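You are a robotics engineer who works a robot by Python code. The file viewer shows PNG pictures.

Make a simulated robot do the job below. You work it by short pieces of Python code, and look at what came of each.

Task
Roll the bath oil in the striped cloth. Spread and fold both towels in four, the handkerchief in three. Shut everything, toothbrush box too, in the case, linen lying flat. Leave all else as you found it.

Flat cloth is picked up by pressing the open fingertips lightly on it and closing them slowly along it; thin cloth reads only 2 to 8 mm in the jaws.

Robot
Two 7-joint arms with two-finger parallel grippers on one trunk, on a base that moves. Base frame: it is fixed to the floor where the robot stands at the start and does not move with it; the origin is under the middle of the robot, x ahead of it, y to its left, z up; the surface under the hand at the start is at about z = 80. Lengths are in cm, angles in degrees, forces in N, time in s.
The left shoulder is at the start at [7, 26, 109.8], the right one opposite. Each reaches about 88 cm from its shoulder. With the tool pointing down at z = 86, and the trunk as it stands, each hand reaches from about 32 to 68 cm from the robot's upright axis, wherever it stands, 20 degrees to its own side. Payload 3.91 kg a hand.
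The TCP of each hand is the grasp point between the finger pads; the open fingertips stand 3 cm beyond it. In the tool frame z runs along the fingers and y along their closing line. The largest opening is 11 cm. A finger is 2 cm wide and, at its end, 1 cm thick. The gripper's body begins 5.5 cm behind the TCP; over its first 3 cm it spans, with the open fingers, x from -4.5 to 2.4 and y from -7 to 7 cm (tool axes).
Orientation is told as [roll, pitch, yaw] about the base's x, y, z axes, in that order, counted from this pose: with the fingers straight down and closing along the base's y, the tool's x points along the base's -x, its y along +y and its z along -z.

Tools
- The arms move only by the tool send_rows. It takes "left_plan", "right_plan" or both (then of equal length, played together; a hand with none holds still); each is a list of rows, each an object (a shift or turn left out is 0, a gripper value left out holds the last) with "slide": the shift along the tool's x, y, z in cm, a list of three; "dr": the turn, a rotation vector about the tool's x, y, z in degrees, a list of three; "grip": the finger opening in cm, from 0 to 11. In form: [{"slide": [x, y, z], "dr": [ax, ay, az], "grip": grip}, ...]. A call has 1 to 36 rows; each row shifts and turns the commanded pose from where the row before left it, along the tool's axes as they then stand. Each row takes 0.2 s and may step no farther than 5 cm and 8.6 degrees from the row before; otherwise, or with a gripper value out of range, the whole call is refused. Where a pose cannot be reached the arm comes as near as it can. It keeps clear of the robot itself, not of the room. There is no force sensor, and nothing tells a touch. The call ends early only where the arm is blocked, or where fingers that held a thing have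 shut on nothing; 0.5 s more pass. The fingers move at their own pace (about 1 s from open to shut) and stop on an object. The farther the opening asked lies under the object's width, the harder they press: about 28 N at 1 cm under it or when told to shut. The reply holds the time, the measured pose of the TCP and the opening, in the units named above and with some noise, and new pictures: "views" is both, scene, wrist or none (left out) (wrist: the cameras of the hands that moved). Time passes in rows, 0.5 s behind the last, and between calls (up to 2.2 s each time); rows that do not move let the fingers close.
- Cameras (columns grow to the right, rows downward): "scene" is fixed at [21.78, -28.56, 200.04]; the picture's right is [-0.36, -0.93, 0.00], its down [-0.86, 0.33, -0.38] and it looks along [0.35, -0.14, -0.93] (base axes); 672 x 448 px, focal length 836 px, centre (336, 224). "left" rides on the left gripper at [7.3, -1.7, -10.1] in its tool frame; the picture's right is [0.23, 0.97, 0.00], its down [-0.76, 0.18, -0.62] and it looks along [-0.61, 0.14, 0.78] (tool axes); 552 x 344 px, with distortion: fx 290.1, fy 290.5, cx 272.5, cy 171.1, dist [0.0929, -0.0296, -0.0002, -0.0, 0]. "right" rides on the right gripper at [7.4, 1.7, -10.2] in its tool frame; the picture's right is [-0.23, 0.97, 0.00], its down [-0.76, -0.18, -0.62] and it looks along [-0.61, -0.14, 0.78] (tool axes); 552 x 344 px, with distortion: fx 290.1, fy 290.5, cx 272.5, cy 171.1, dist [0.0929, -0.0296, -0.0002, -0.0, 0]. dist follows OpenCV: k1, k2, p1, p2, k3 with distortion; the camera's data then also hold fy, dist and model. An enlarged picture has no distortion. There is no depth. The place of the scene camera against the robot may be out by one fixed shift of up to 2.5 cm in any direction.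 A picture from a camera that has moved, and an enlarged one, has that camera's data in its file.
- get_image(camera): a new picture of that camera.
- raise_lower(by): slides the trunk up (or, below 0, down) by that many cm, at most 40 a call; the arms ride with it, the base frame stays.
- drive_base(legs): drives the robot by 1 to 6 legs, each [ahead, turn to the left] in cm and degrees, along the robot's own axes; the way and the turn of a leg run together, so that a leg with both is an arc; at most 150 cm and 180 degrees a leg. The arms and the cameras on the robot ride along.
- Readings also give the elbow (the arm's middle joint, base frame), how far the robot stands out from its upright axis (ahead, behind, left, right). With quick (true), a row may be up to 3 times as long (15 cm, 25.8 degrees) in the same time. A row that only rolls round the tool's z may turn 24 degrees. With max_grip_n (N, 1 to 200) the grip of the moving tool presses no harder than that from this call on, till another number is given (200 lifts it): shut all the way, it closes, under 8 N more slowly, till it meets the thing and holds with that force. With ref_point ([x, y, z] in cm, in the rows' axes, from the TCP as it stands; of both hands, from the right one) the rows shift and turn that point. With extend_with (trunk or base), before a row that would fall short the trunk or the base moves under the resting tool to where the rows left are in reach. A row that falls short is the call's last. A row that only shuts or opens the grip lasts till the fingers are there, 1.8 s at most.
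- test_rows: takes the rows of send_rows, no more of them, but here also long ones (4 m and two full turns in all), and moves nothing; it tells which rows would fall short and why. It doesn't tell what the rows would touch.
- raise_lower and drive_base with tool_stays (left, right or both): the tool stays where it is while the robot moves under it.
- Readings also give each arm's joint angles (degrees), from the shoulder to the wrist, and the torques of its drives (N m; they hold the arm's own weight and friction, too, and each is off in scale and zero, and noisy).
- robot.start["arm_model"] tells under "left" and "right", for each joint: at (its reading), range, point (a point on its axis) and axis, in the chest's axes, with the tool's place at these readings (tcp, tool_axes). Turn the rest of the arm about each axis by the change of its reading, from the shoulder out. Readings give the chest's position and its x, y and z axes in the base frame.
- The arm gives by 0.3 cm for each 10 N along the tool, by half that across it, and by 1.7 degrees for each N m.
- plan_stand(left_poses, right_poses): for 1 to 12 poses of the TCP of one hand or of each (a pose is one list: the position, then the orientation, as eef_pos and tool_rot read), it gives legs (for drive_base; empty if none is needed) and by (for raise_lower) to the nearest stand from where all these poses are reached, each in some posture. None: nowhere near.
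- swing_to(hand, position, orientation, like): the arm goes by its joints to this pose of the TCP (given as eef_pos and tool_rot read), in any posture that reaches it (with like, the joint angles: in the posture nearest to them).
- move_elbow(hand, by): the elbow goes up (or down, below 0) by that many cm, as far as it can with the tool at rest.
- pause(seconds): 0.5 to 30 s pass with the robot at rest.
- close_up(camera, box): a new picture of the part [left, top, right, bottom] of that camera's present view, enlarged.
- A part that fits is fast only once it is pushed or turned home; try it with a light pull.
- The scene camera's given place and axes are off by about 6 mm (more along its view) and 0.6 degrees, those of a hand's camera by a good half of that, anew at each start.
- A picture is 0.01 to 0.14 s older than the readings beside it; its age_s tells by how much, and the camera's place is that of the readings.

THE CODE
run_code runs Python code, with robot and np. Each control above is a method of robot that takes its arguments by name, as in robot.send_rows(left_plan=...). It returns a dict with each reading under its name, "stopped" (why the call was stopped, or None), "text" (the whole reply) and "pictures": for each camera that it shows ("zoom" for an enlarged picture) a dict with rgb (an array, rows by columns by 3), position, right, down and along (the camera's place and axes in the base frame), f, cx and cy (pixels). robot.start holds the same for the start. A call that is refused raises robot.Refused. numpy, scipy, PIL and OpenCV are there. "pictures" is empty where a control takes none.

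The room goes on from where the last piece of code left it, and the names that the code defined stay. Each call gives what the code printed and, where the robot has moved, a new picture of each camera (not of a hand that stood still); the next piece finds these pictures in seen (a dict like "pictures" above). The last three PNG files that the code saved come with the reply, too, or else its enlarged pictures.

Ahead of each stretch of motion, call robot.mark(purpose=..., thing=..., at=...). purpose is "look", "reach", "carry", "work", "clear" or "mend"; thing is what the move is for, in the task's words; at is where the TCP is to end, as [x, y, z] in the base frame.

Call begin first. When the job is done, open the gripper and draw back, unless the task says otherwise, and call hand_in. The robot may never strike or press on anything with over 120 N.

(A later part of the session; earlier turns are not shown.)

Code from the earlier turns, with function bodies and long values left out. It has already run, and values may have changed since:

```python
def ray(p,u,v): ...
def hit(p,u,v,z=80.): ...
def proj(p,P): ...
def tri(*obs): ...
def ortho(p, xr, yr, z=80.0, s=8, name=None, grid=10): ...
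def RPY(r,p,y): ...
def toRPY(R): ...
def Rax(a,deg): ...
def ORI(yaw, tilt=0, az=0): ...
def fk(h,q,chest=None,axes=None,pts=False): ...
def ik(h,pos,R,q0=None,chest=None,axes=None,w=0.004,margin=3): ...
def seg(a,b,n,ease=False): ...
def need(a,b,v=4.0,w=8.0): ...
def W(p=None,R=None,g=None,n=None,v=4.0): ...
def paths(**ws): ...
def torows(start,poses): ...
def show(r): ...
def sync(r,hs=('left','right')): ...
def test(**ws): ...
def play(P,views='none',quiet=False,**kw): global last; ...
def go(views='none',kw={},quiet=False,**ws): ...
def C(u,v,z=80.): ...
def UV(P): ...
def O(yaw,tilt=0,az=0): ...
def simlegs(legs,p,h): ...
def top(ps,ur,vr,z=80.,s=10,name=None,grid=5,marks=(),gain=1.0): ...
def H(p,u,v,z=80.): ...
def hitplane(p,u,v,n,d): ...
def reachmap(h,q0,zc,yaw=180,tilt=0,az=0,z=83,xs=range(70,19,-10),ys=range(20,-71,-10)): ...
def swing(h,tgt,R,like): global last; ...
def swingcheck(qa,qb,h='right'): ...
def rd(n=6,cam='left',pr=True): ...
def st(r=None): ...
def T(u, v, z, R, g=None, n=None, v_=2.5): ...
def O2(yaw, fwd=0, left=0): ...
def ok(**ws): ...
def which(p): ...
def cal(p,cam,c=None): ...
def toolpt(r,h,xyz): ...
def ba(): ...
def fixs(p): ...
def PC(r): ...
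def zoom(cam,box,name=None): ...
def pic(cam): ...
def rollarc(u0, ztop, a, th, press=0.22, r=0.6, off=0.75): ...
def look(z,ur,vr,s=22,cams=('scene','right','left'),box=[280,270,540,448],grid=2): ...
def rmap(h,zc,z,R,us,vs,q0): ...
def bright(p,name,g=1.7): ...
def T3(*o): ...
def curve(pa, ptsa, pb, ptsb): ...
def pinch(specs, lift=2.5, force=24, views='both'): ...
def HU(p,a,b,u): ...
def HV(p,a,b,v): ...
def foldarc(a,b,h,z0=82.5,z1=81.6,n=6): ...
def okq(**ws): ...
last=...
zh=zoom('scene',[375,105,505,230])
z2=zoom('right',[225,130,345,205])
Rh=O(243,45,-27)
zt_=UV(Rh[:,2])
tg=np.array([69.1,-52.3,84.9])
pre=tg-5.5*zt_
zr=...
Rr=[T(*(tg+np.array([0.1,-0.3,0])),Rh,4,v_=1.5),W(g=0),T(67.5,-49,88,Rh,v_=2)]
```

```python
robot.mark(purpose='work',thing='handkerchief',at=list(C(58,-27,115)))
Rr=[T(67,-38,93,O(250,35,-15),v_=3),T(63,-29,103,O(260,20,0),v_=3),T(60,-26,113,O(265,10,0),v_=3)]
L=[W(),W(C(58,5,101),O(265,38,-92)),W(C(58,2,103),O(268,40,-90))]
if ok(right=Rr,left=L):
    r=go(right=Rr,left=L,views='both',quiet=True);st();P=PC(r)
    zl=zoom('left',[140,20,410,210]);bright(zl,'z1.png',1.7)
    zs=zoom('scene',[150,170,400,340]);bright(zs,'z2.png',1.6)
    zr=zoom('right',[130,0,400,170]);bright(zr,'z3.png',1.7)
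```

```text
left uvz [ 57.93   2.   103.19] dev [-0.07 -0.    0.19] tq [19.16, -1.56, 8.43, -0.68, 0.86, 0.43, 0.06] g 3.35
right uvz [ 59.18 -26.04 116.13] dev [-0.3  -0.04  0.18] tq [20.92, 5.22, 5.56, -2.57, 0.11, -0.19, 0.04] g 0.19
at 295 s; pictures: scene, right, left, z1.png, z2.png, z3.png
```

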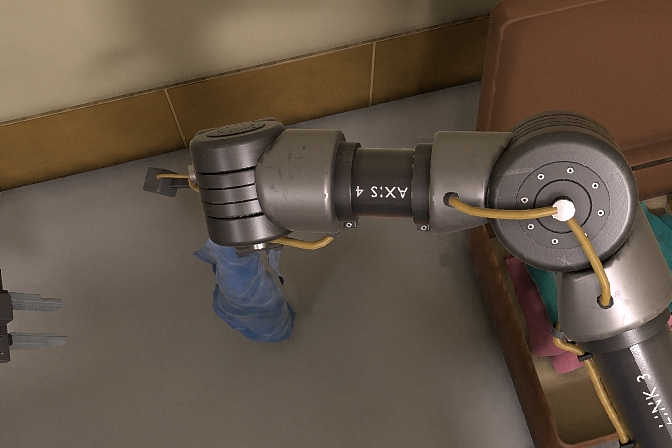

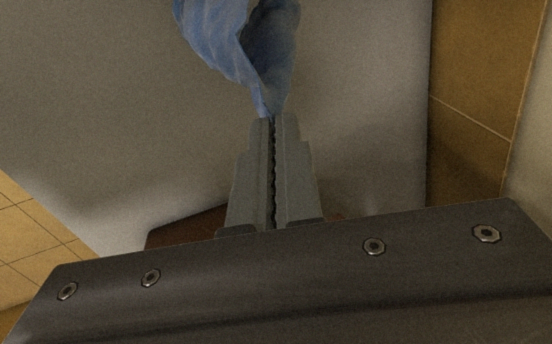

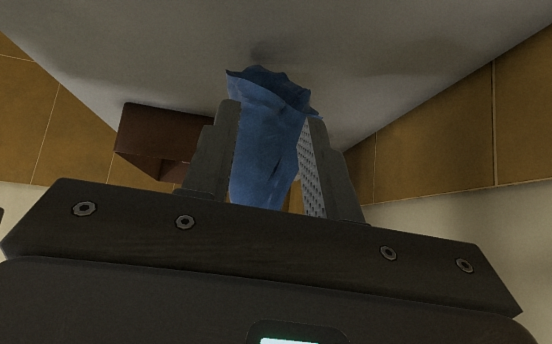

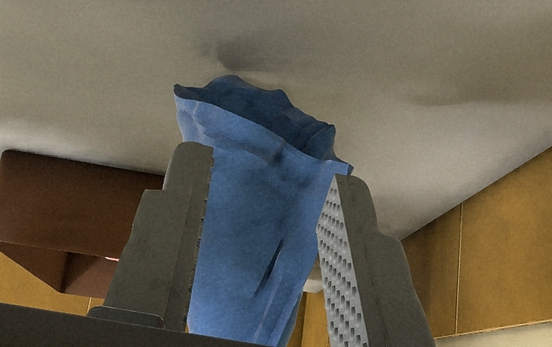

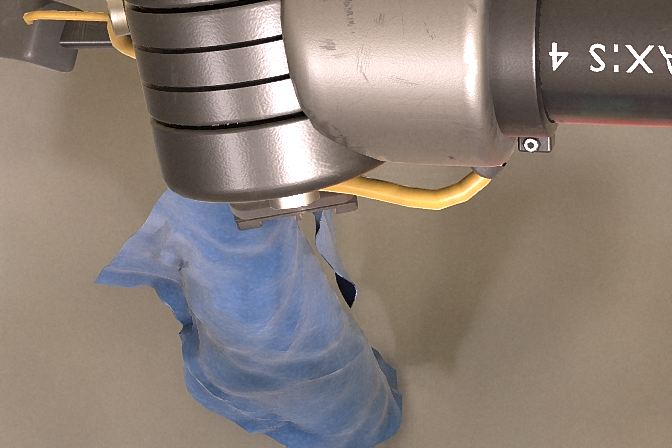

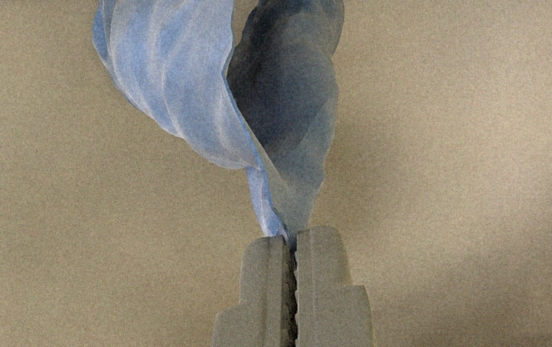

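```python
zl=zoom('left',[200,50,360,150]);bright(zl,'z1.png',2.0)
zs=zoom('scene',[170,215,320,345]);bright(zs,'z2.png',1.7)
pr=pic('right');bright(pr,'z3.png',1.7)
```

```text
at 298 s; pictures: z1.png, z2.png, z3.png
```

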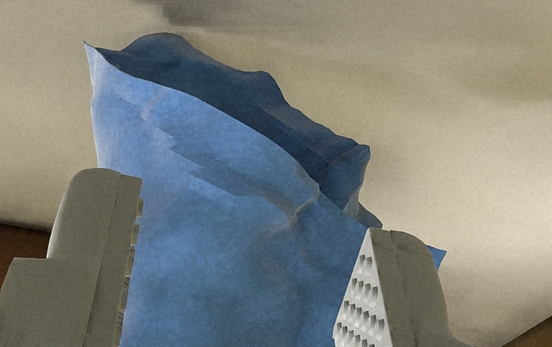

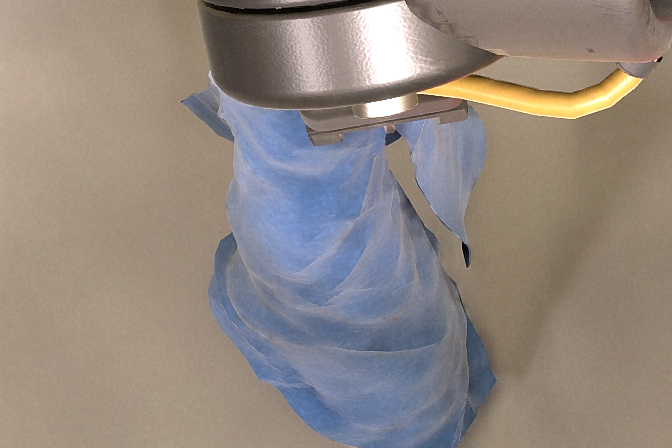

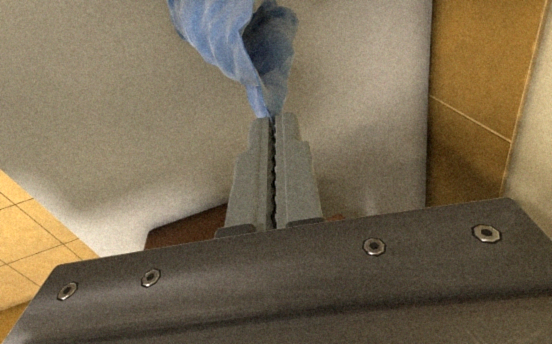

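```python
print(T3((zs,181,101),(zl,446,251)))
zl=zoom('left',[200,50,360,150]);bright(zl,'z1.png',2.0)
zs=zoom('scene',[170,215,320,345]);bright(zs,'z2.png',1.7)
zr=zoom('right',[150,0,330,112]);bright(zr,'z3.png',1.7)
```

```text
(array([ 66.75, -17.86,  92.47]), [0.03, 0.03])
at 299 s; pictures: z1.png, z2.png, z3.png
```

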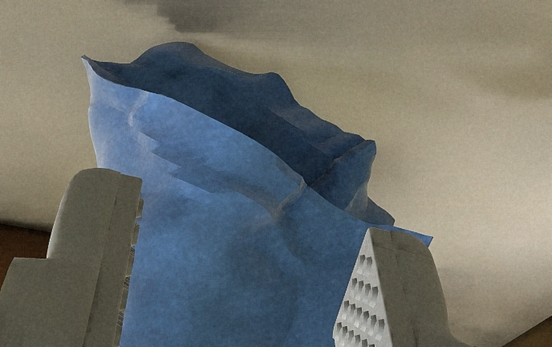

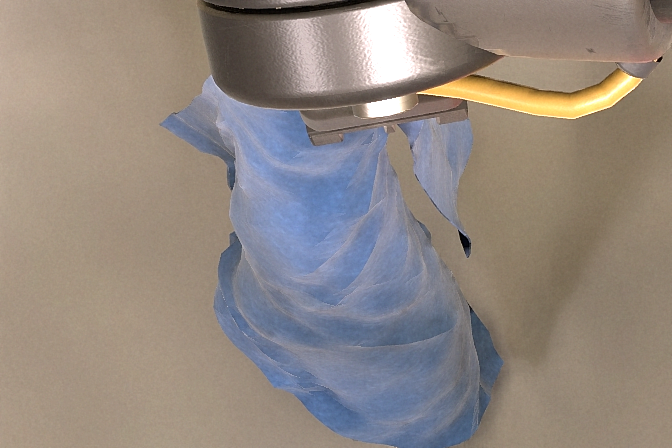

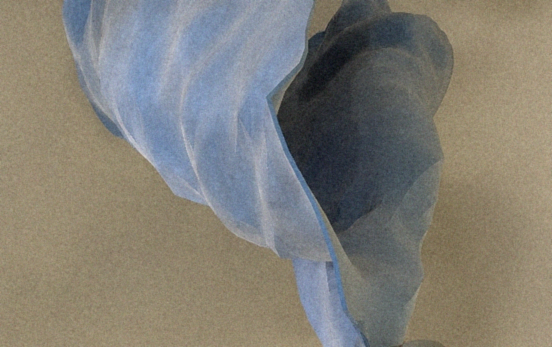

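```python
print(T3((zs,160,124),(zl,433,237)));curve(zs,[(200,150),(228,160)],zl,[(433,237),(365,222),(330,203),(305,180)])
robot.mark(purpose='reach',thing='handkerchief',at=list(C(60,-16,93)))
Rg=O(255,45,-105)
Rr=[T(55,-26,110.5,O(275,8,0),v_=1.0)]
L=[T(63,-9,97,Rg,6)]
if ok(right=Rr,left=L):
    r=go(right=Rr+[W(n=3)],left=L,views='both',quiet=True);st();P=PC(r)
    zl=zoom('left',[150,30,410,192]);bright(zl,'z1.png',2.0)
    zs=zoom('scene',[150,240,330,385]);bright(zs,'z2.png',1.7)
```

```text
(array([ 65.98, -16.87,  92.48]), [0.01, 0.01])
(200, 150) [ 64.76 -18.13  91.85] [0.01, 0.01]
(228, 160) [ 64.24 -19.09  91.39] [0.02, 0.02]
left uvz [63.46 -7.01 99.27] dev [-0.09 -0.05  0.15] tq [24.23, 0.65, 7.47, -0.9, 0.6, 0.55, 0.02] g 5.98
right uvz [ 54.31 -26.04 113.68] dev [-0.27 -0.04  0.21] tq [20.5, 3.51, 6.3, -2.32, -0.01, -0.22, 0.04] g 0.19
at 301 s; pictures: scene, right, left, z1.png, z2.png
```

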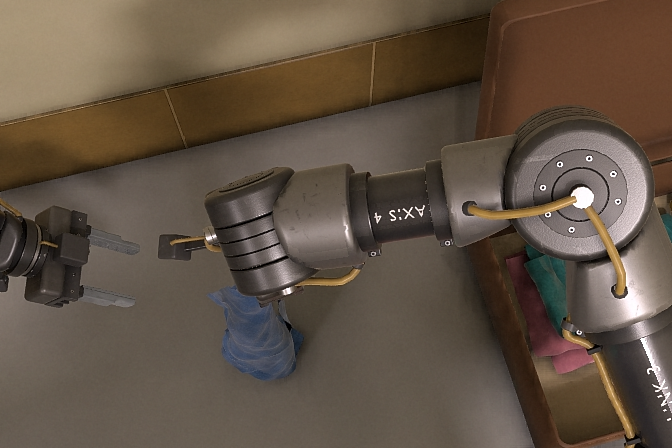

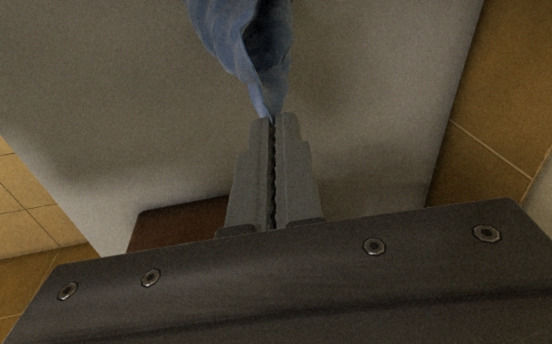

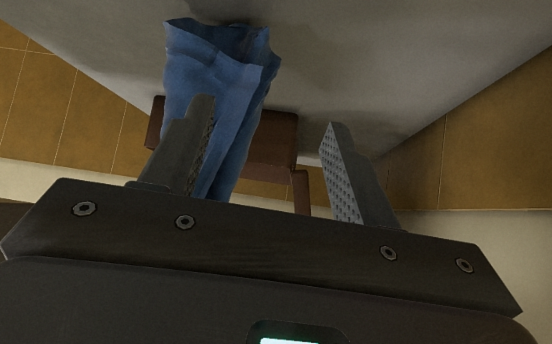

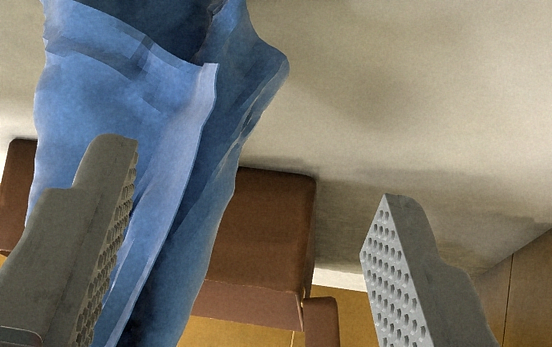

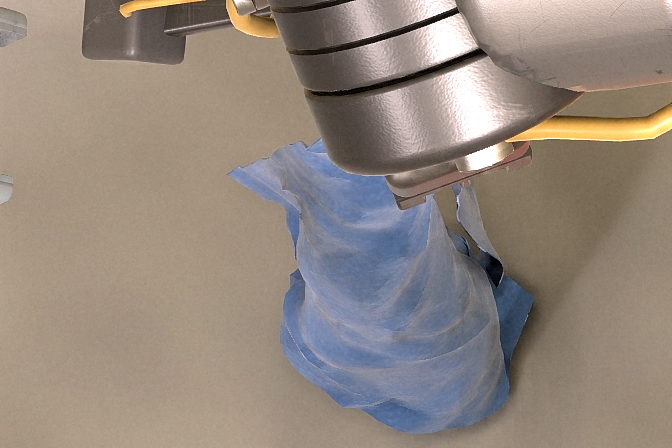

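```python
print(T3((zs,227,175),(zl,217,64)))
curve(zs,[(250,188),(285,205)],zl,[(217,64),(195,65),(150,38),(100,22)])
curve(zs,[(255,162),(280,147)],zl,[(217,64),(212,120),(185,195),(150,270)])
zl=zoom('left',[150,10,410,172]);bright(zl,'z1.png',2.0)
zs=zoom('scene',[150,240,330,385]);bright(zs,'z2.png',1.7)
```

```text
(array([ 59.79, -16.63,  89.82]), [0.37, 0.37])
(250, 188) [ 59.34 -17.52  89.26] [0.15, 0.15]
(285, 205) [ 58.54 -18.87  88.54] [0.0, 0.0]
(255, 162) [ 57.71 -18.6   97.71] [0.03, 0.03]
(280, 147) [ 57.83 -19.61  97.4 ] [0.38, 0.38]
at 303 s; pictures: z1.png, z2.png
```

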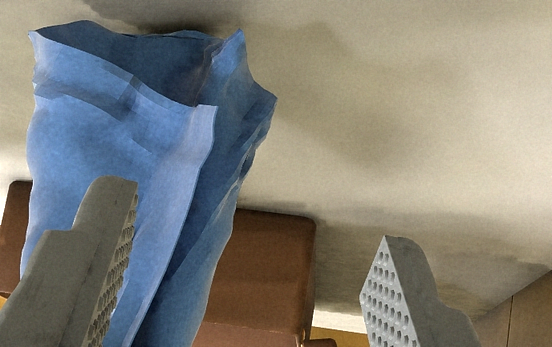

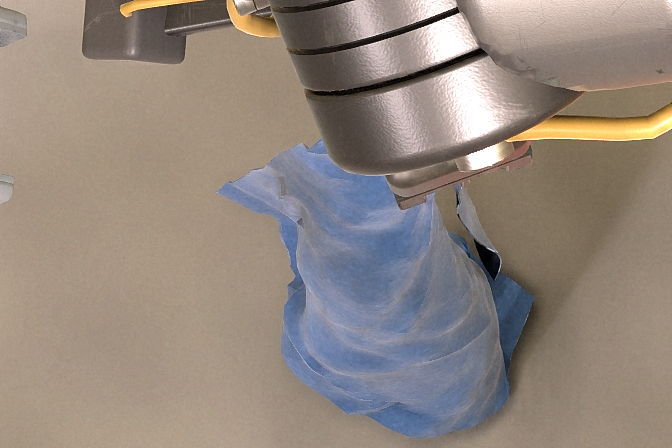

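```python
print(T3((zs,217,192),(zl,217,106)))
Rg=O(252,45,-108);zg=UV(Rg[:,2]);tg=np.array([58.9,-18.5,90.1])
L=[T(*(tg-5*zg),Rg,4.2,v_=3),T(*tg,Rg,4.2,v_=1.7),W(g=0)]
if ok(left=L):
    r=go(left=L,views='both',quiet=True,kw=dict(max_grip_n=26));st()
```

```text
(array([ 59.51, -16.19,  89.87]), [0.03, 0.03])
left uvz [ 59.46 -16.5   92.39] dev [-0.09 -0.02  0.17] tq [24.1, 0.7, 7.75, -0.03, 0.77, 0.61, 0.01] g 0.19
right uvz [ 54.3  -26.02 113.69] dev [-0.28 -0.02  0.22] tq [20.74, 4.44, 6.32, -2.51, 0.04, -0.14, 0.03] g 0.19
at 306 s; pictures: scene, left
```

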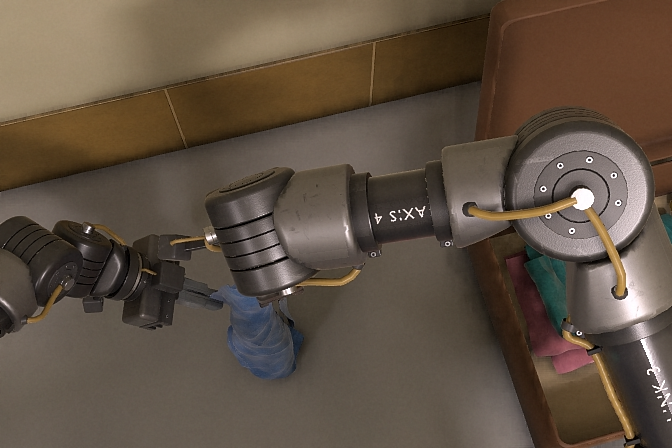

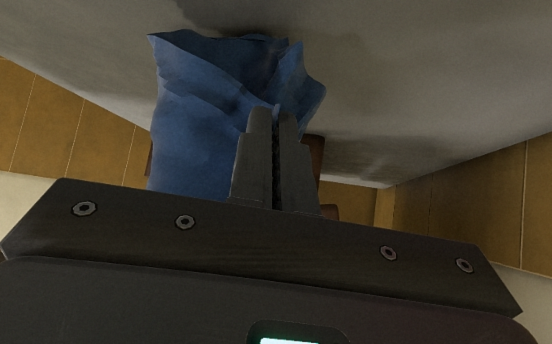

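```python
robot.mark(purpose='work',thing='handkerchief',at=list(C(64,-10,110)))
L=[T(60,-13,95,O(258,30,-100),v_=2.5),T(62,-10.5,101,O(264,15,-95),v_=2.5),T(64,-10,107,O(270),v_=2.5)]
Rr=[T(58,-28.5,110,O(273,6,0),v_=2.5),T(61,-31,108.5,O(271,3,0),v_=2.5),T(64,-32,107,O(270),v_=2.5)]
if ok(right=Rr,left=L):
    r=go(right=Rr,left=L,views='both',quiet=True);st();P=PC(r)
    zl=zoom('left',[150,0,400,220]);bright(zl,'z2.png',1.5)
    zs=zoom('scene',[90,150,370,337]);bright(zs,'z1.png',1.6)
```

```text
left uvz [ 63.93 -10.09 110.21] dev [-0.07 -0.09  0.21] tq [24.02, 0.05, 6.03, -3.27, -0.07, 0.06, 0.04] g 0.19
right uvz [ 63.8  -32.04 110.1 ] dev [-0.2  -0.04  0.1 ] tq [23.73, 2.53, 4.47, -2.8, 0.06, 0.09, 0.0] g 0.19
at 309 s; pictures: scene, right, left, z2.png, z1.png
```

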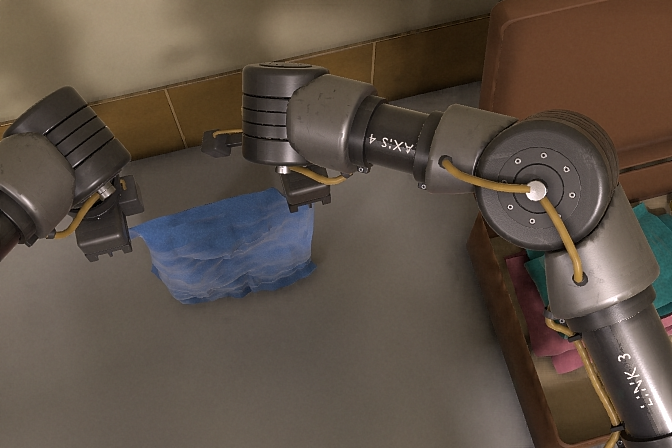

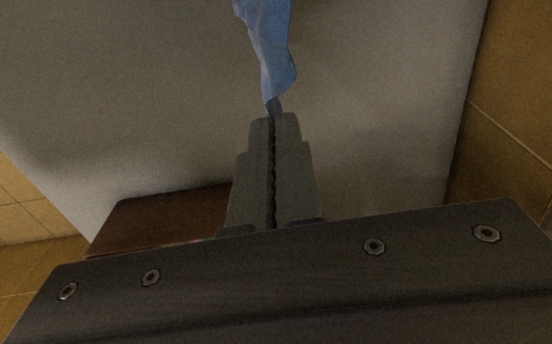

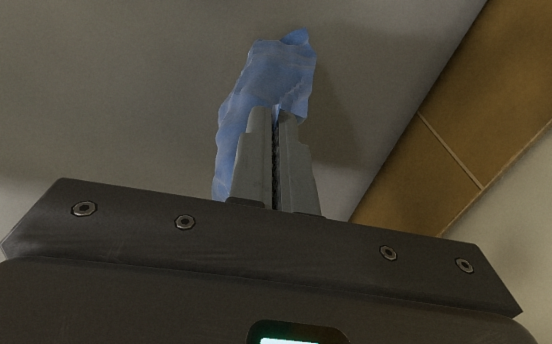

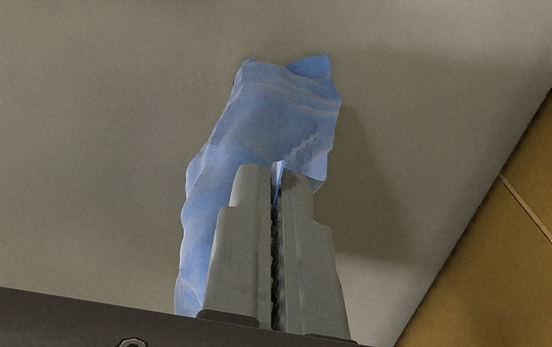

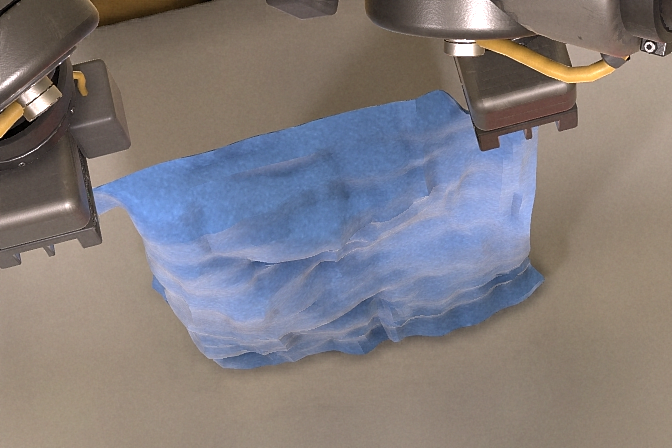

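```python
print(T3((zs,226,368),(zl,245,60)),[HU(zs,543,280,u).tolist() for u in(60,61,62,63)])
D=24.5
prof=[(68,D+3),(69,D+1.5),(65,D-1.5),(60,D-5.4),(53,D-11.6),(47,6.6),(43.5,3.2),(41.5,1.2)]
L=[T(u,-9.5,80+z,O2(270,8*(1-i/7),0),v_=2.3) for i,(u,z) in enumerate(prof)]
Rr=[T(u,-32.5,80+z,O2(270,8*(1-i/7),0),v_=2.3) for i,(u,z) in enumerate(prof)]
if ok(left=L,right=Rr):
    r=go(left=L,right=Rr,views='both',quiet=True);st();P=PC(r)
    zs=zoom('scene',[130,235,400,448]);top(zs,(36,72),(-42,0),80.2,22,'o1.png',gain=1.5,grid=2)
```

```text
(array([ 62.58, -12.92,  81.62]), [0.08, 0.08]) [[60.0, -32.5, 90.8], [61.0, -32.7, 87.8], [62.0, -32.9, 84.9], [63.0, -33.1, 81.9]]
left uvz [41.45 -9.59 84.4 ] dev [-0.05 -0.09  0.2 ] tq [18.78, -0.14, 5.62, 1.4, -0.15, 0.13, -0.01] g 0.19
right uvz [ 41.3  -32.6   84.43] dev [-0.2  -0.1   0.23] tq [18.52, -0.32, 6.17, 2.04, 0.05, 0.2, 0.1] g 0.19
at 315 s; pictures: scene, right, left, o1.png
```

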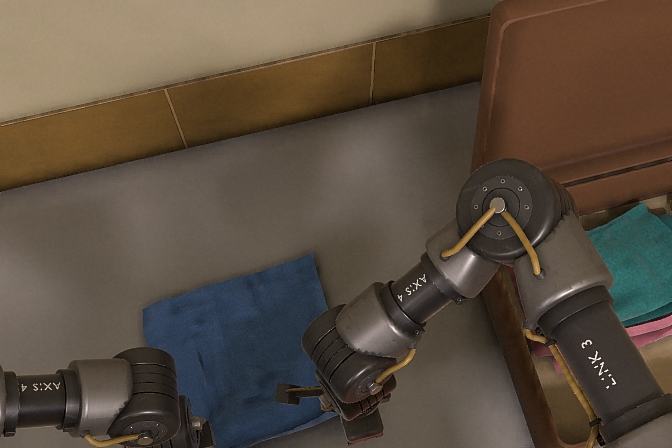

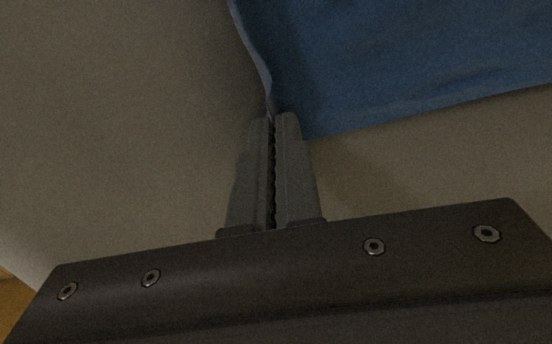

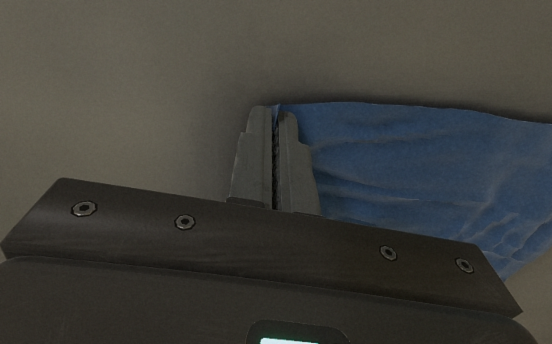

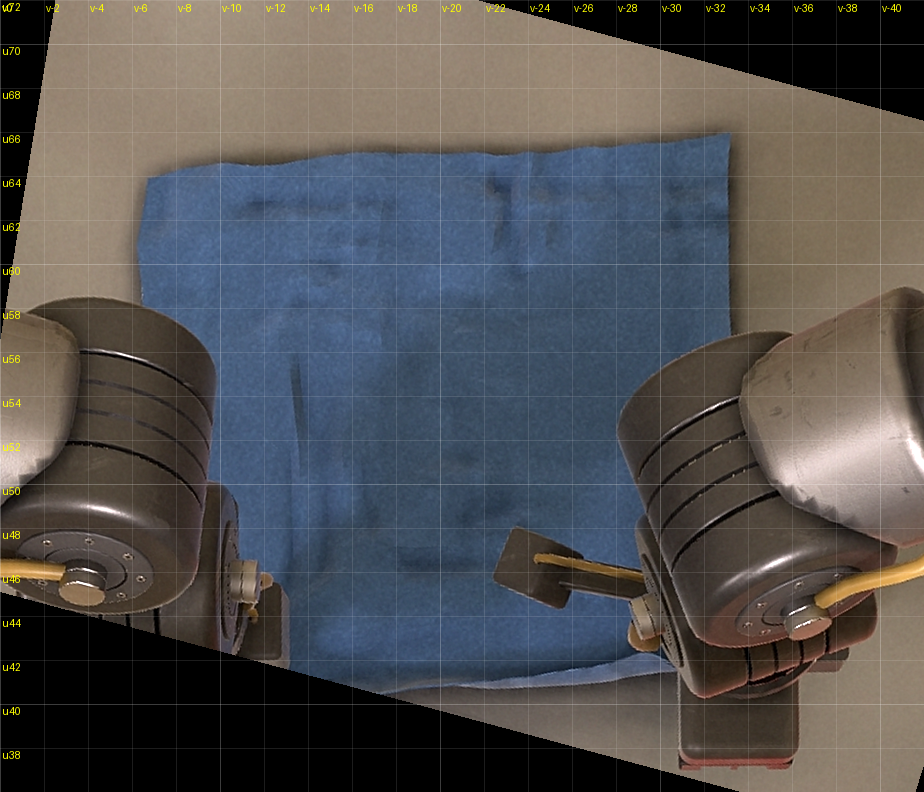

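```python
RL=O(270);RR=O(270)
L=[T(41.5,-8.5,81.0,RL,n=2),T(40.5,-8.5,81.0,RL,3.2,n=3),T(41.5,-8.7,85,RL,3.2)]
Rr=[T(41.7,-32.7,81.0,RR,n=2),T(40.7,-32.7,81.0,RR,3.2,n=3),T(42,-32,85,RR,3.2)]
if ok(left=L,right=Rr):
    r=go(left=L,right=Rr,views='both',quiet=True);st();P=PC(r)
    top(P['left'],(34,56),(-22,0),80.15,28,'o1.png',gain=1.8,grid=2)
    top(P['right'],(34,56),(-42,-22),80.15,28,'o2.png',gain=1.9,grid=2)
    zs=zoom('scene',[130,235,400,448]);top(zs,(36,72),(-42,0),80.15,22,'o3.png',gain=1.5,grid=2)
```

```text
left uvz [41.41 -8.81 88.12] dev [-0.09 -0.11  0.12] tq [19.92, -0.28, 5.95, 1.67, -0.13, 0.13, 0.02] g 3.19
right uvz [ 41.83 -32.1   88.16] dev [-0.17 -0.1   0.16] tq [19.83, -0.31, 6.36, 1.64, 0.13, 0.03, 0.03] g 3.19
at 317 s; pictures: scene, right, left, o1.png, o2.png, o3.png
```

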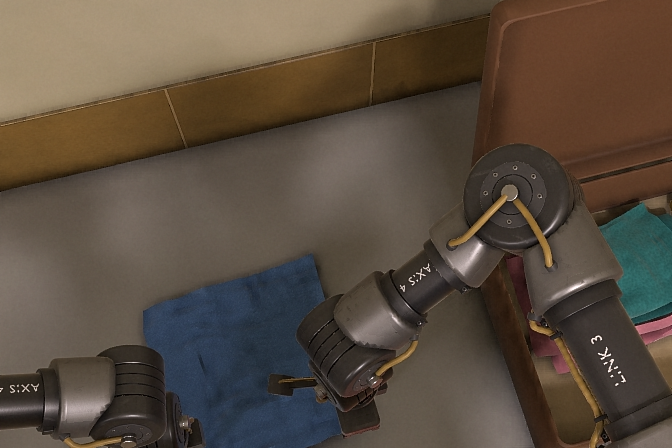

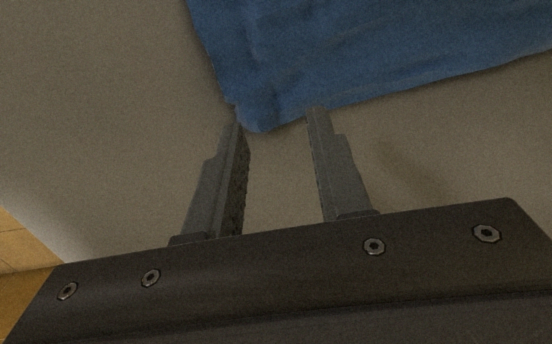

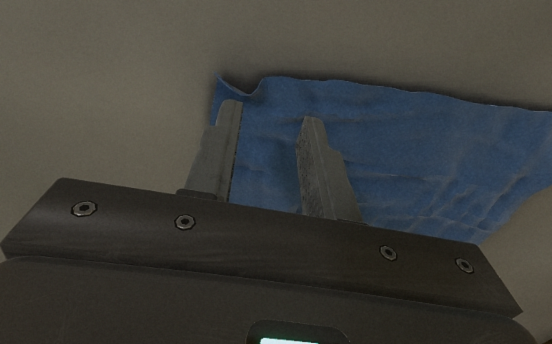

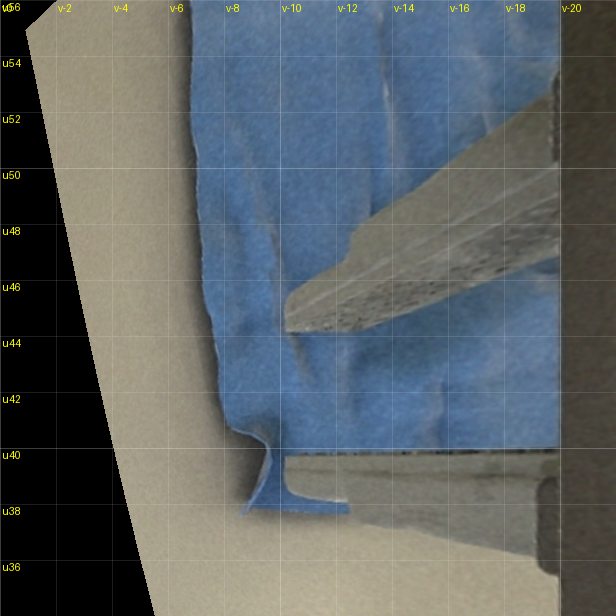

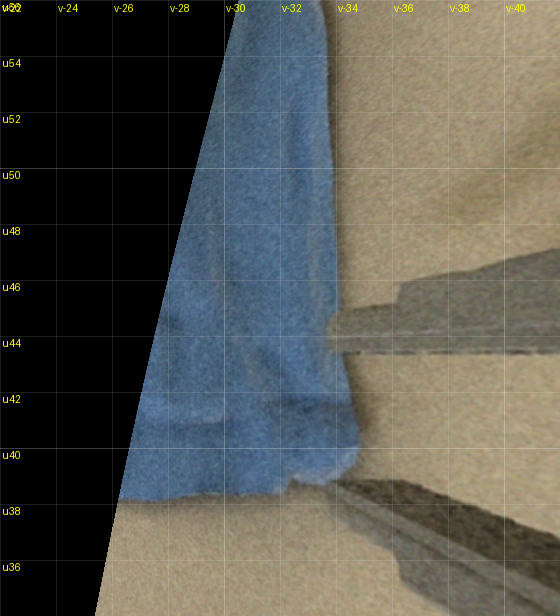

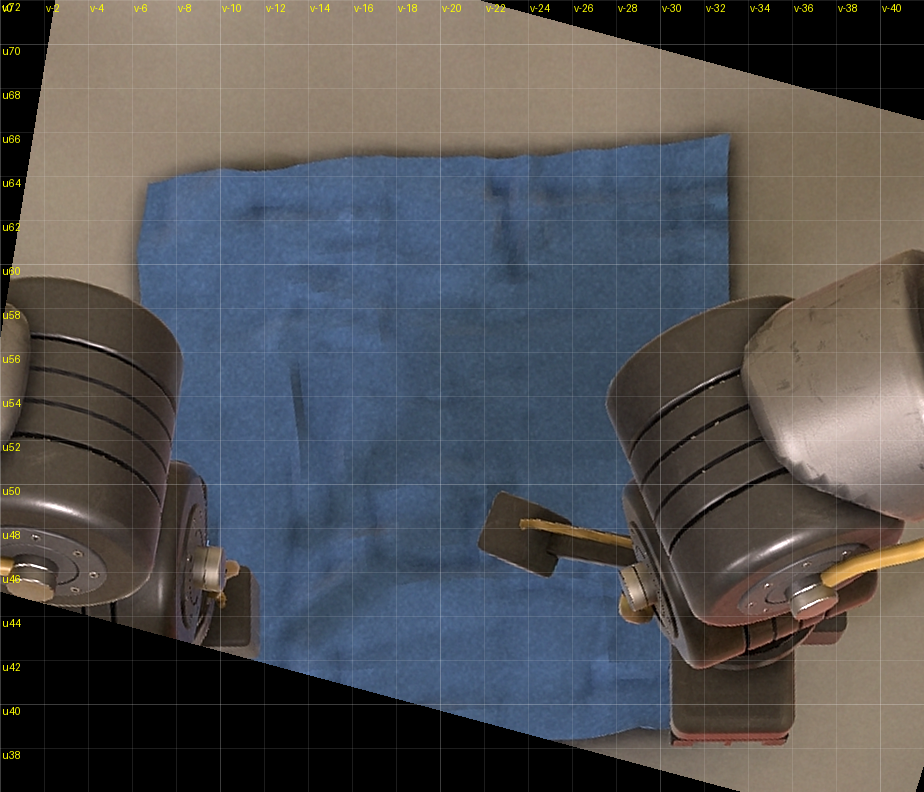

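```python
r=pinch({'left':(39.85,-10.0,79.85,O(273),3.2,1.4,0.08),'right':(40.85,-32.9,79.83,O(273),3.2,1.4,0.08)},lift=1.8,force=26,views='none')
if min(last['left_grip_width'],last['right_grip_width'])>0.08:
    L=[T(u,v,z,O2(273,-16*s,0),v_=2.2) for u,v,z,s in foldarc((41.3,-9.9),(51.5,-9.0),4.8,81.7,81.5,n=4)]
    Rr=[T(u,v,z,O2(273,-16*s,0),v_=2.2) for u,v,z,s in foldarc((42.3,-32.8),(52.6,-32.1),4.8,81.7,81.5,n=4)]
    if ok(left=L,right=Rr):
        r=go(left=L,right=Rr,views='both',quiet=True);st();P=PC(r)
        zs=zoom('scene',[130,235,400,448]);top(zs,(36,72),(-42,0),80.5,22,'o3.png',gain=1.5,grid=2)
```

```text
left uvz [ 39.79 -10.12  83.14] dev [-0.06 -0.12  0.29] tq [18.19, 0.73, 4.73, 2.08, -0.04, 0.17, 0.01] g 3.19
right uvz [ 40.64 -33.02  83.08] dev [-0.21 -0.12  0.25] tq [18.39, -0.67, 6.05, 2.57, 0.13, 0.03, 0.0] g 3.19
left uvz [ 41.29 -10.04  84.79] dev [ 0.04 -0.12  0.14] tq [18.73, -0.18, 5.41, 1.44, 0.0, 0.1, -0.04] g 0.19
right uvz [ 42.06 -32.91  84.79] dev [-0.19 -0.09  0.16] tq [19.84, -0.58, 6.42, 1.19, 0.07, 0.06, 0.05] g 0.22
left uvz [52.33 -9.14 84.55] dev [ 0.   -0.14  0.17] tq [23.82, -0.03, 5.97, -0.42, -0.39, 0.27, 0.05] g 0.19
right uvz [ 53.31 -32.14  84.53] dev [-0.12 -0.04  0.15] tq [24.42, -0.03, 5.93, 0.28, -0.08, 0.28, 0.09] g 0.22
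at 322 s; pictures: scene, right, left, o3.png
```

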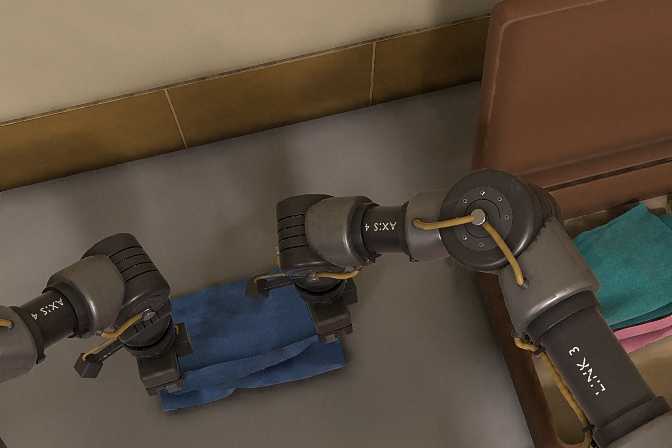

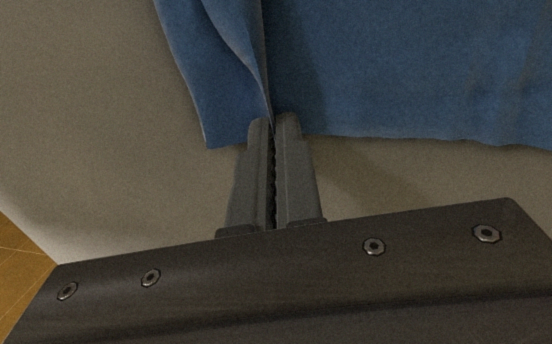

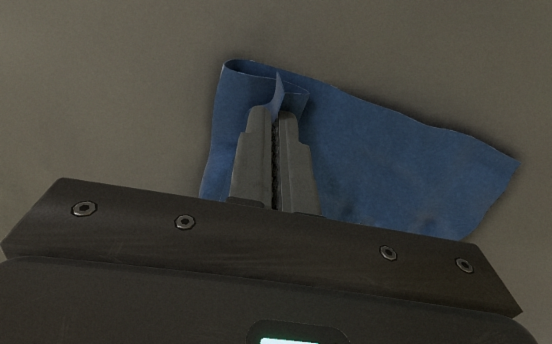

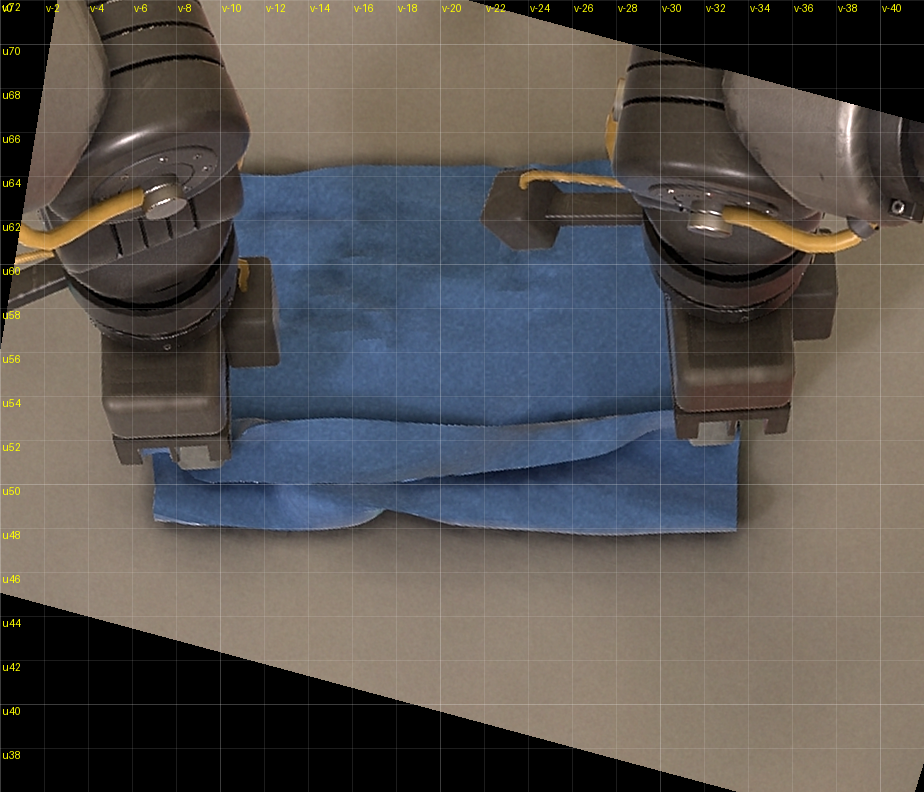

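```python
L=[T(49.9,-9.0,81.9,O2(273,-16,0),n=2),T(50.7,-9.0,81.6,O2(273,-12,0),1.6,n=2),T(53.6,-8.8,81.5,O2(273,-3,0),2.6,n=2),T(55.5,-8.7,82.4,O(273),2.6),T(60.5,-8.3,85.5,O(273),3.2)]
Rr=[T(52.6,-32.1,81.5,O2(273,-16,0),n=2),T(53.3,-32.1,81.5,O2(273,-12,0),1.6,n=2),T(55.9,-32,81.4,O2(273,-3,0),2.6,n=2),T(57.5,-31.9,82.4,O(273),2.6),T(62,-31.5,85.5,O(273),3.2)]
if ok(left=L,right=Rr):
    r=go(left=L,right=Rr,views='both',quiet=True);st();P=PC(r)
    top(P['left'],(44,68),(-22,0),80.3,26,'o1.png',gain=1.8,grid=2)
    top(P['right'],(44,68),(-42,-22),80.3,26,'o2.png',gain=1.9,grid=2)
    zs=zoom('scene',[130,235,400,448]);top(zs,(42,70),(-42,0),80.5,22,'o3.png',gain=1.5,grid=2)
```

```text
left uvz [60.45 -8.38 88.65] dev [-0.05 -0.08  0.15] tq [24.05, 0.46, 6.04, -0.95, -0.04, -0.03, 0.06] g 3.22
right uvz [ 61.78 -31.53  88.66] dev [-0.22 -0.03  0.16] tq [24.17, -0.12, 4.96, -0.94, 0.14, 0.09, -0.02] g 3.19
at 325 s; pictures: scene, right, left, o1.png, o2.png, o3.png
```

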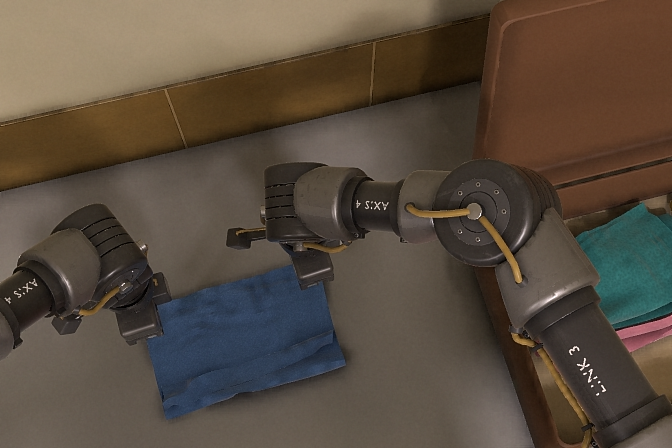

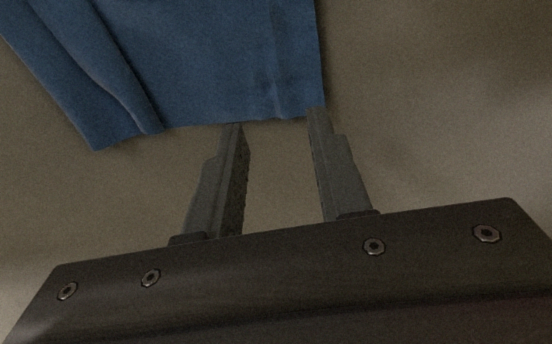

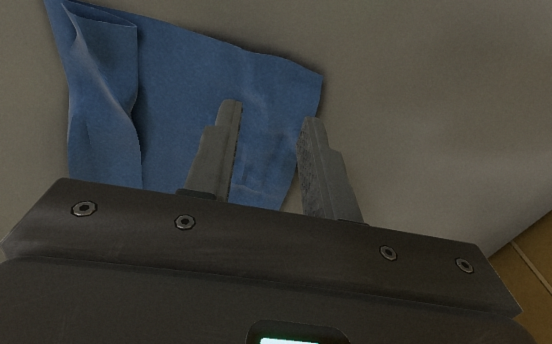

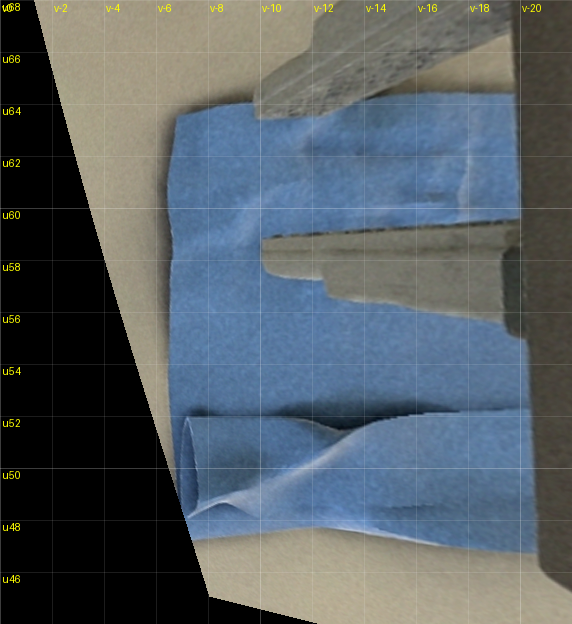

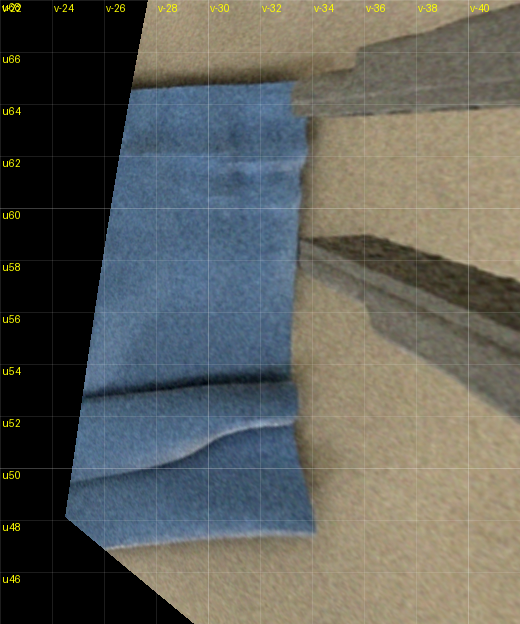

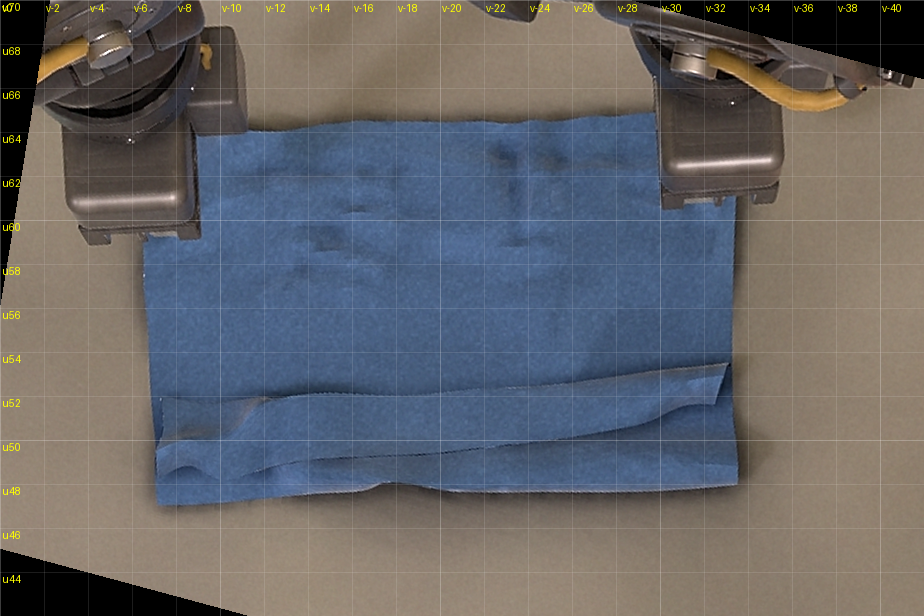

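```python
zl=zoom('left',[30,0,220,190]);bright(zl,'z1.png',2.0)
zr=zoom('right',[0,0,220,165]);bright(zr,'z2.png',2.2)
zs=zoom('scene',[150,315,360,430]);bright(zs,'z3.png',1.9)
```

```text
at 325 s; pictures: z1.png, z2.png, z3.png
```

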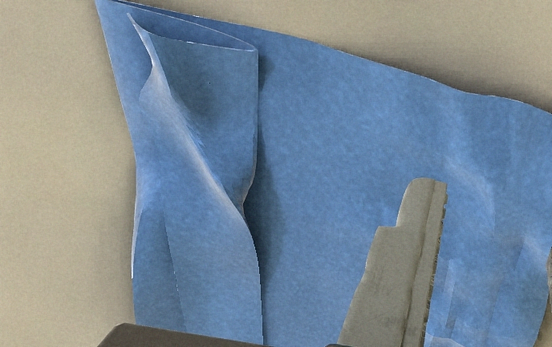

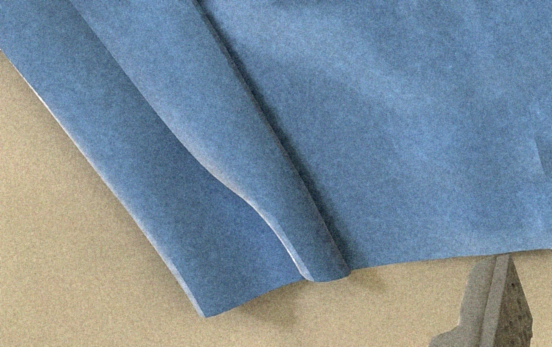

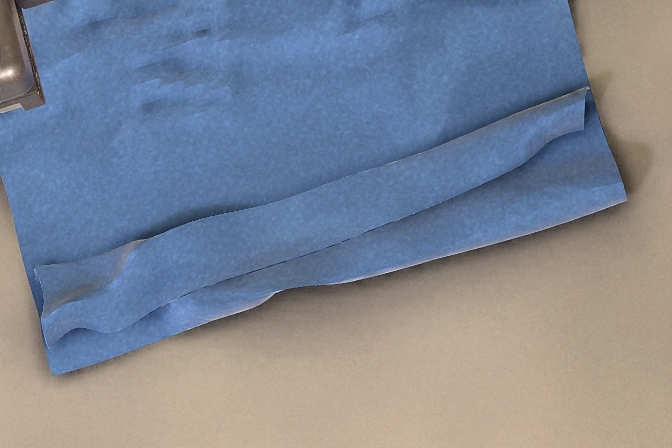

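```python
print('L corner',T3((zs,48,347),(zl,128,14)),'L lip fold',T3((zs,35,267),(zl,257,50)))
print('R corner',T3((zs,583,129),(zr,303,277)),'R lip fold',T3((zs,587,88),(zr,350,273)),'R main',T3((zs,627,201),(zr,203,317)))
curve(zs,[(540,148),(500,176),(440,203)],zr,[(303,277),(250,205),(200,165),(130,85),(60,0)])
curve(zs,[(75,329),(110,334),(170,303),(260,271)],zl,[(128,14),(152,62),(140,100),(150,170),(168,240),(180,330)])
```

```text
L corner (array([48.29, -7.18, 80.54]), [0.02, 0.02]) L lip fold (array([51.98, -7.25, 80.24]), [0.01, 0.01])
R corner (array([ 51.76, -32.74,  80.6 ]), [0.34, 0.34]) R lip fold (array([ 53.43, -33.16,  80.53]), [0.06, 0.06]) R main (array([ 47.92, -33.64,  80.91]), [0.18, 0.18])
(540, 148) [ 51.29 -30.34  80.47] [0.0, 0.0]
(500, 176) [ 50.46 -28.27  80.7 ] [0.0, 0.0]
(440, 203) [ 49.91 -25.38  80.98] [0.0, 0.0]
(75, 329) [48.79 -8.48 80.44] [0.0, 0.0]
(110, 334) [48.2  -9.9  80.27] [0.01, 0.01]
(170, 303) [ 48.69 -12.81  81.  ] [0.01, 0.01]
(260, 271) [ 49.02 -16.97  81.1 ] [0.0, 0.0]
at 325 s; pictures: none, as the robot has not moved
```

```python
robot.mark(purpose='mend',thing='handkerchief',at=list(C(48,-8.5,108)))
r=pinch({'left':(61.7,-8.4,79.85,O(273),3.2,-1.4,-0.08),'right':(63.0,-31.6,79.83,O(273),3.2,-1.4,-0.08)},lift=2.5,force=26,views='none')
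if min(last['left_grip_width'],last['right_grip_width'])>0.08:
    L=[T(56,-8.4,92,O(272),v_=2.8),T(49,-8.3,101,O(270),v_=2.8),T(46,-8.3,106,O(270),v_=2)]
    Rr=[T(56.8,-31.7,92,O(272),v_=2.8),T(49.3,-31.8,101,O(270),v_=2.8),T(46,-31.8,106,O(270),v_=2)]
    if ok(left=L,right=Rr):
        r=go(left=L,right=Rr,views='both',quiet=True);st();P=PC(r)
        zl=zoom('left',[150,0,400,220]);bright(zl,'z2.png',1.5)
        zs=zoom('scene',[110,270,380,448]);bright(zs,'z1.png',1.6)
```

```text
left uvz [61.67 -8.47 83.14] dev [-0.03 -0.07  0.29] tq [23.97, -0.17, 5.13, -0.97, 0.04, 0.01, 0.06] g 3.22
right uvz [ 62.78 -31.68  83.09] dev [-0.22 -0.08  0.26] tq [22.11, -0.8, 4.85, -0.78, 0.08, 0.07, 0.08] g 3.19
left uvz [60.3  -8.54 85.47] dev [-0.   -0.06  0.12] tq [24.76, 1.17, 5.52, -1.66, -0.36, 0.05, -0.05] g 0.22
right uvz [ 61.37 -31.73  85.46] dev [-0.23 -0.05  0.13] tq [24.29, -0.51, 5.38, -0.63, -0.23, -0.12, 0.07] g 0.22
left uvz [ 45.89  -8.34 109.21] dev [-0.11 -0.04  0.21] tq [17.66, -1.53, 5.29, -2.53, -0.87, 0.2, -0.05] g 0.22
right uvz [ 45.67 -31.89 109.19] dev [-0.33 -0.09  0.19] tq [18.89, 2.1, 5.88, -1.17, -0.67, 0.28, 0.02] g 0.22
at 332 s; pictures: scene, right, left, z2.png, z1.png
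```

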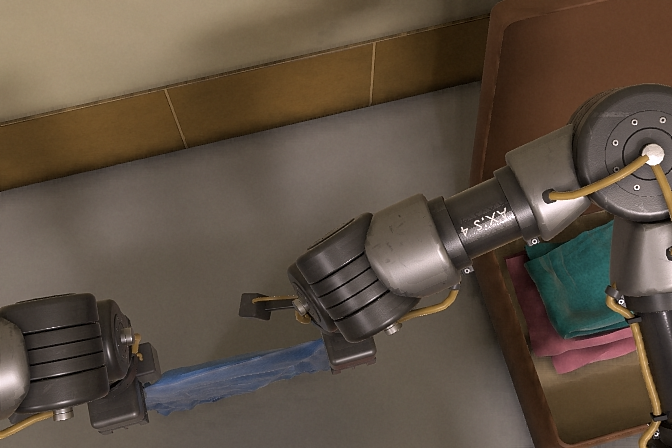

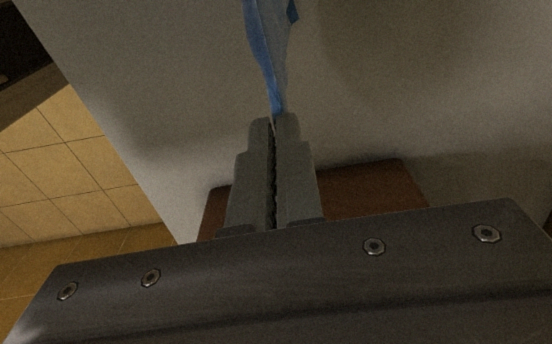

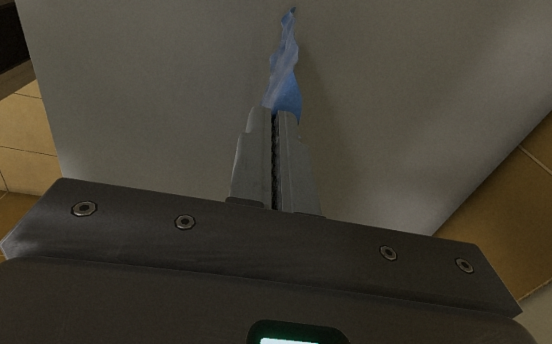

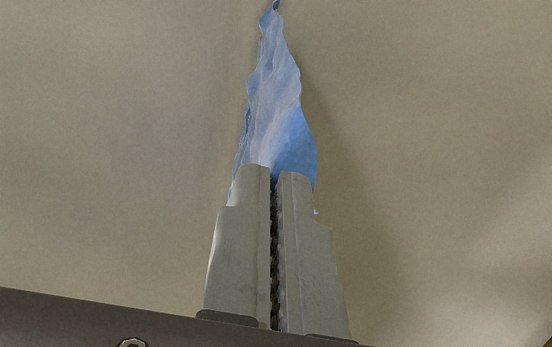

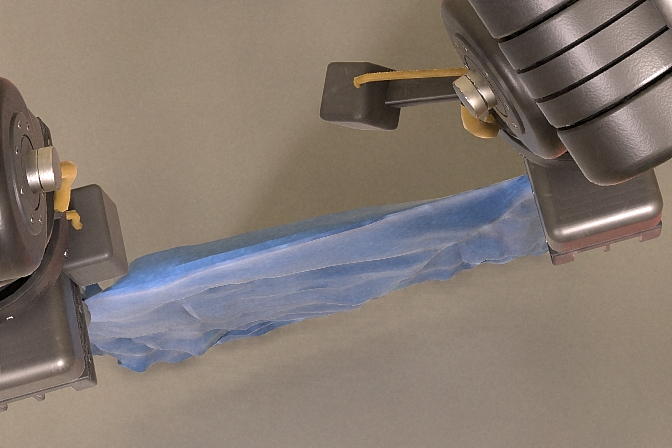

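```python
st()
ps=pic('scene'); pl=pic('left'); pr=pic('right')
from PIL import Image
Image.fromarray(ps['rgb']).resize((1344,896)).save('s.png')
Image.fromarray(pl['rgb']).resize((1104,688)).save('l.png')
Image.fromarray(pr['rgb']).resize((1104,688)).save('r.png')
```

```text
left uvz [ 45.89  -8.34 109.21] dev [-0.11 -0.04  0.21] tq [17.66, -1.53, 5.29, -2.53, -0.87, 0.2, -0.05] g 0.22
right uvz [ 45.67 -31.89 109.19] dev [-0.33 -0.09  0.19] tq [18.89, 2.1, 5.88, -1.17, -0.67, 0.28, 0.02] g 0.22
at 334 s; pictures: s.png, l.png, r.png
```

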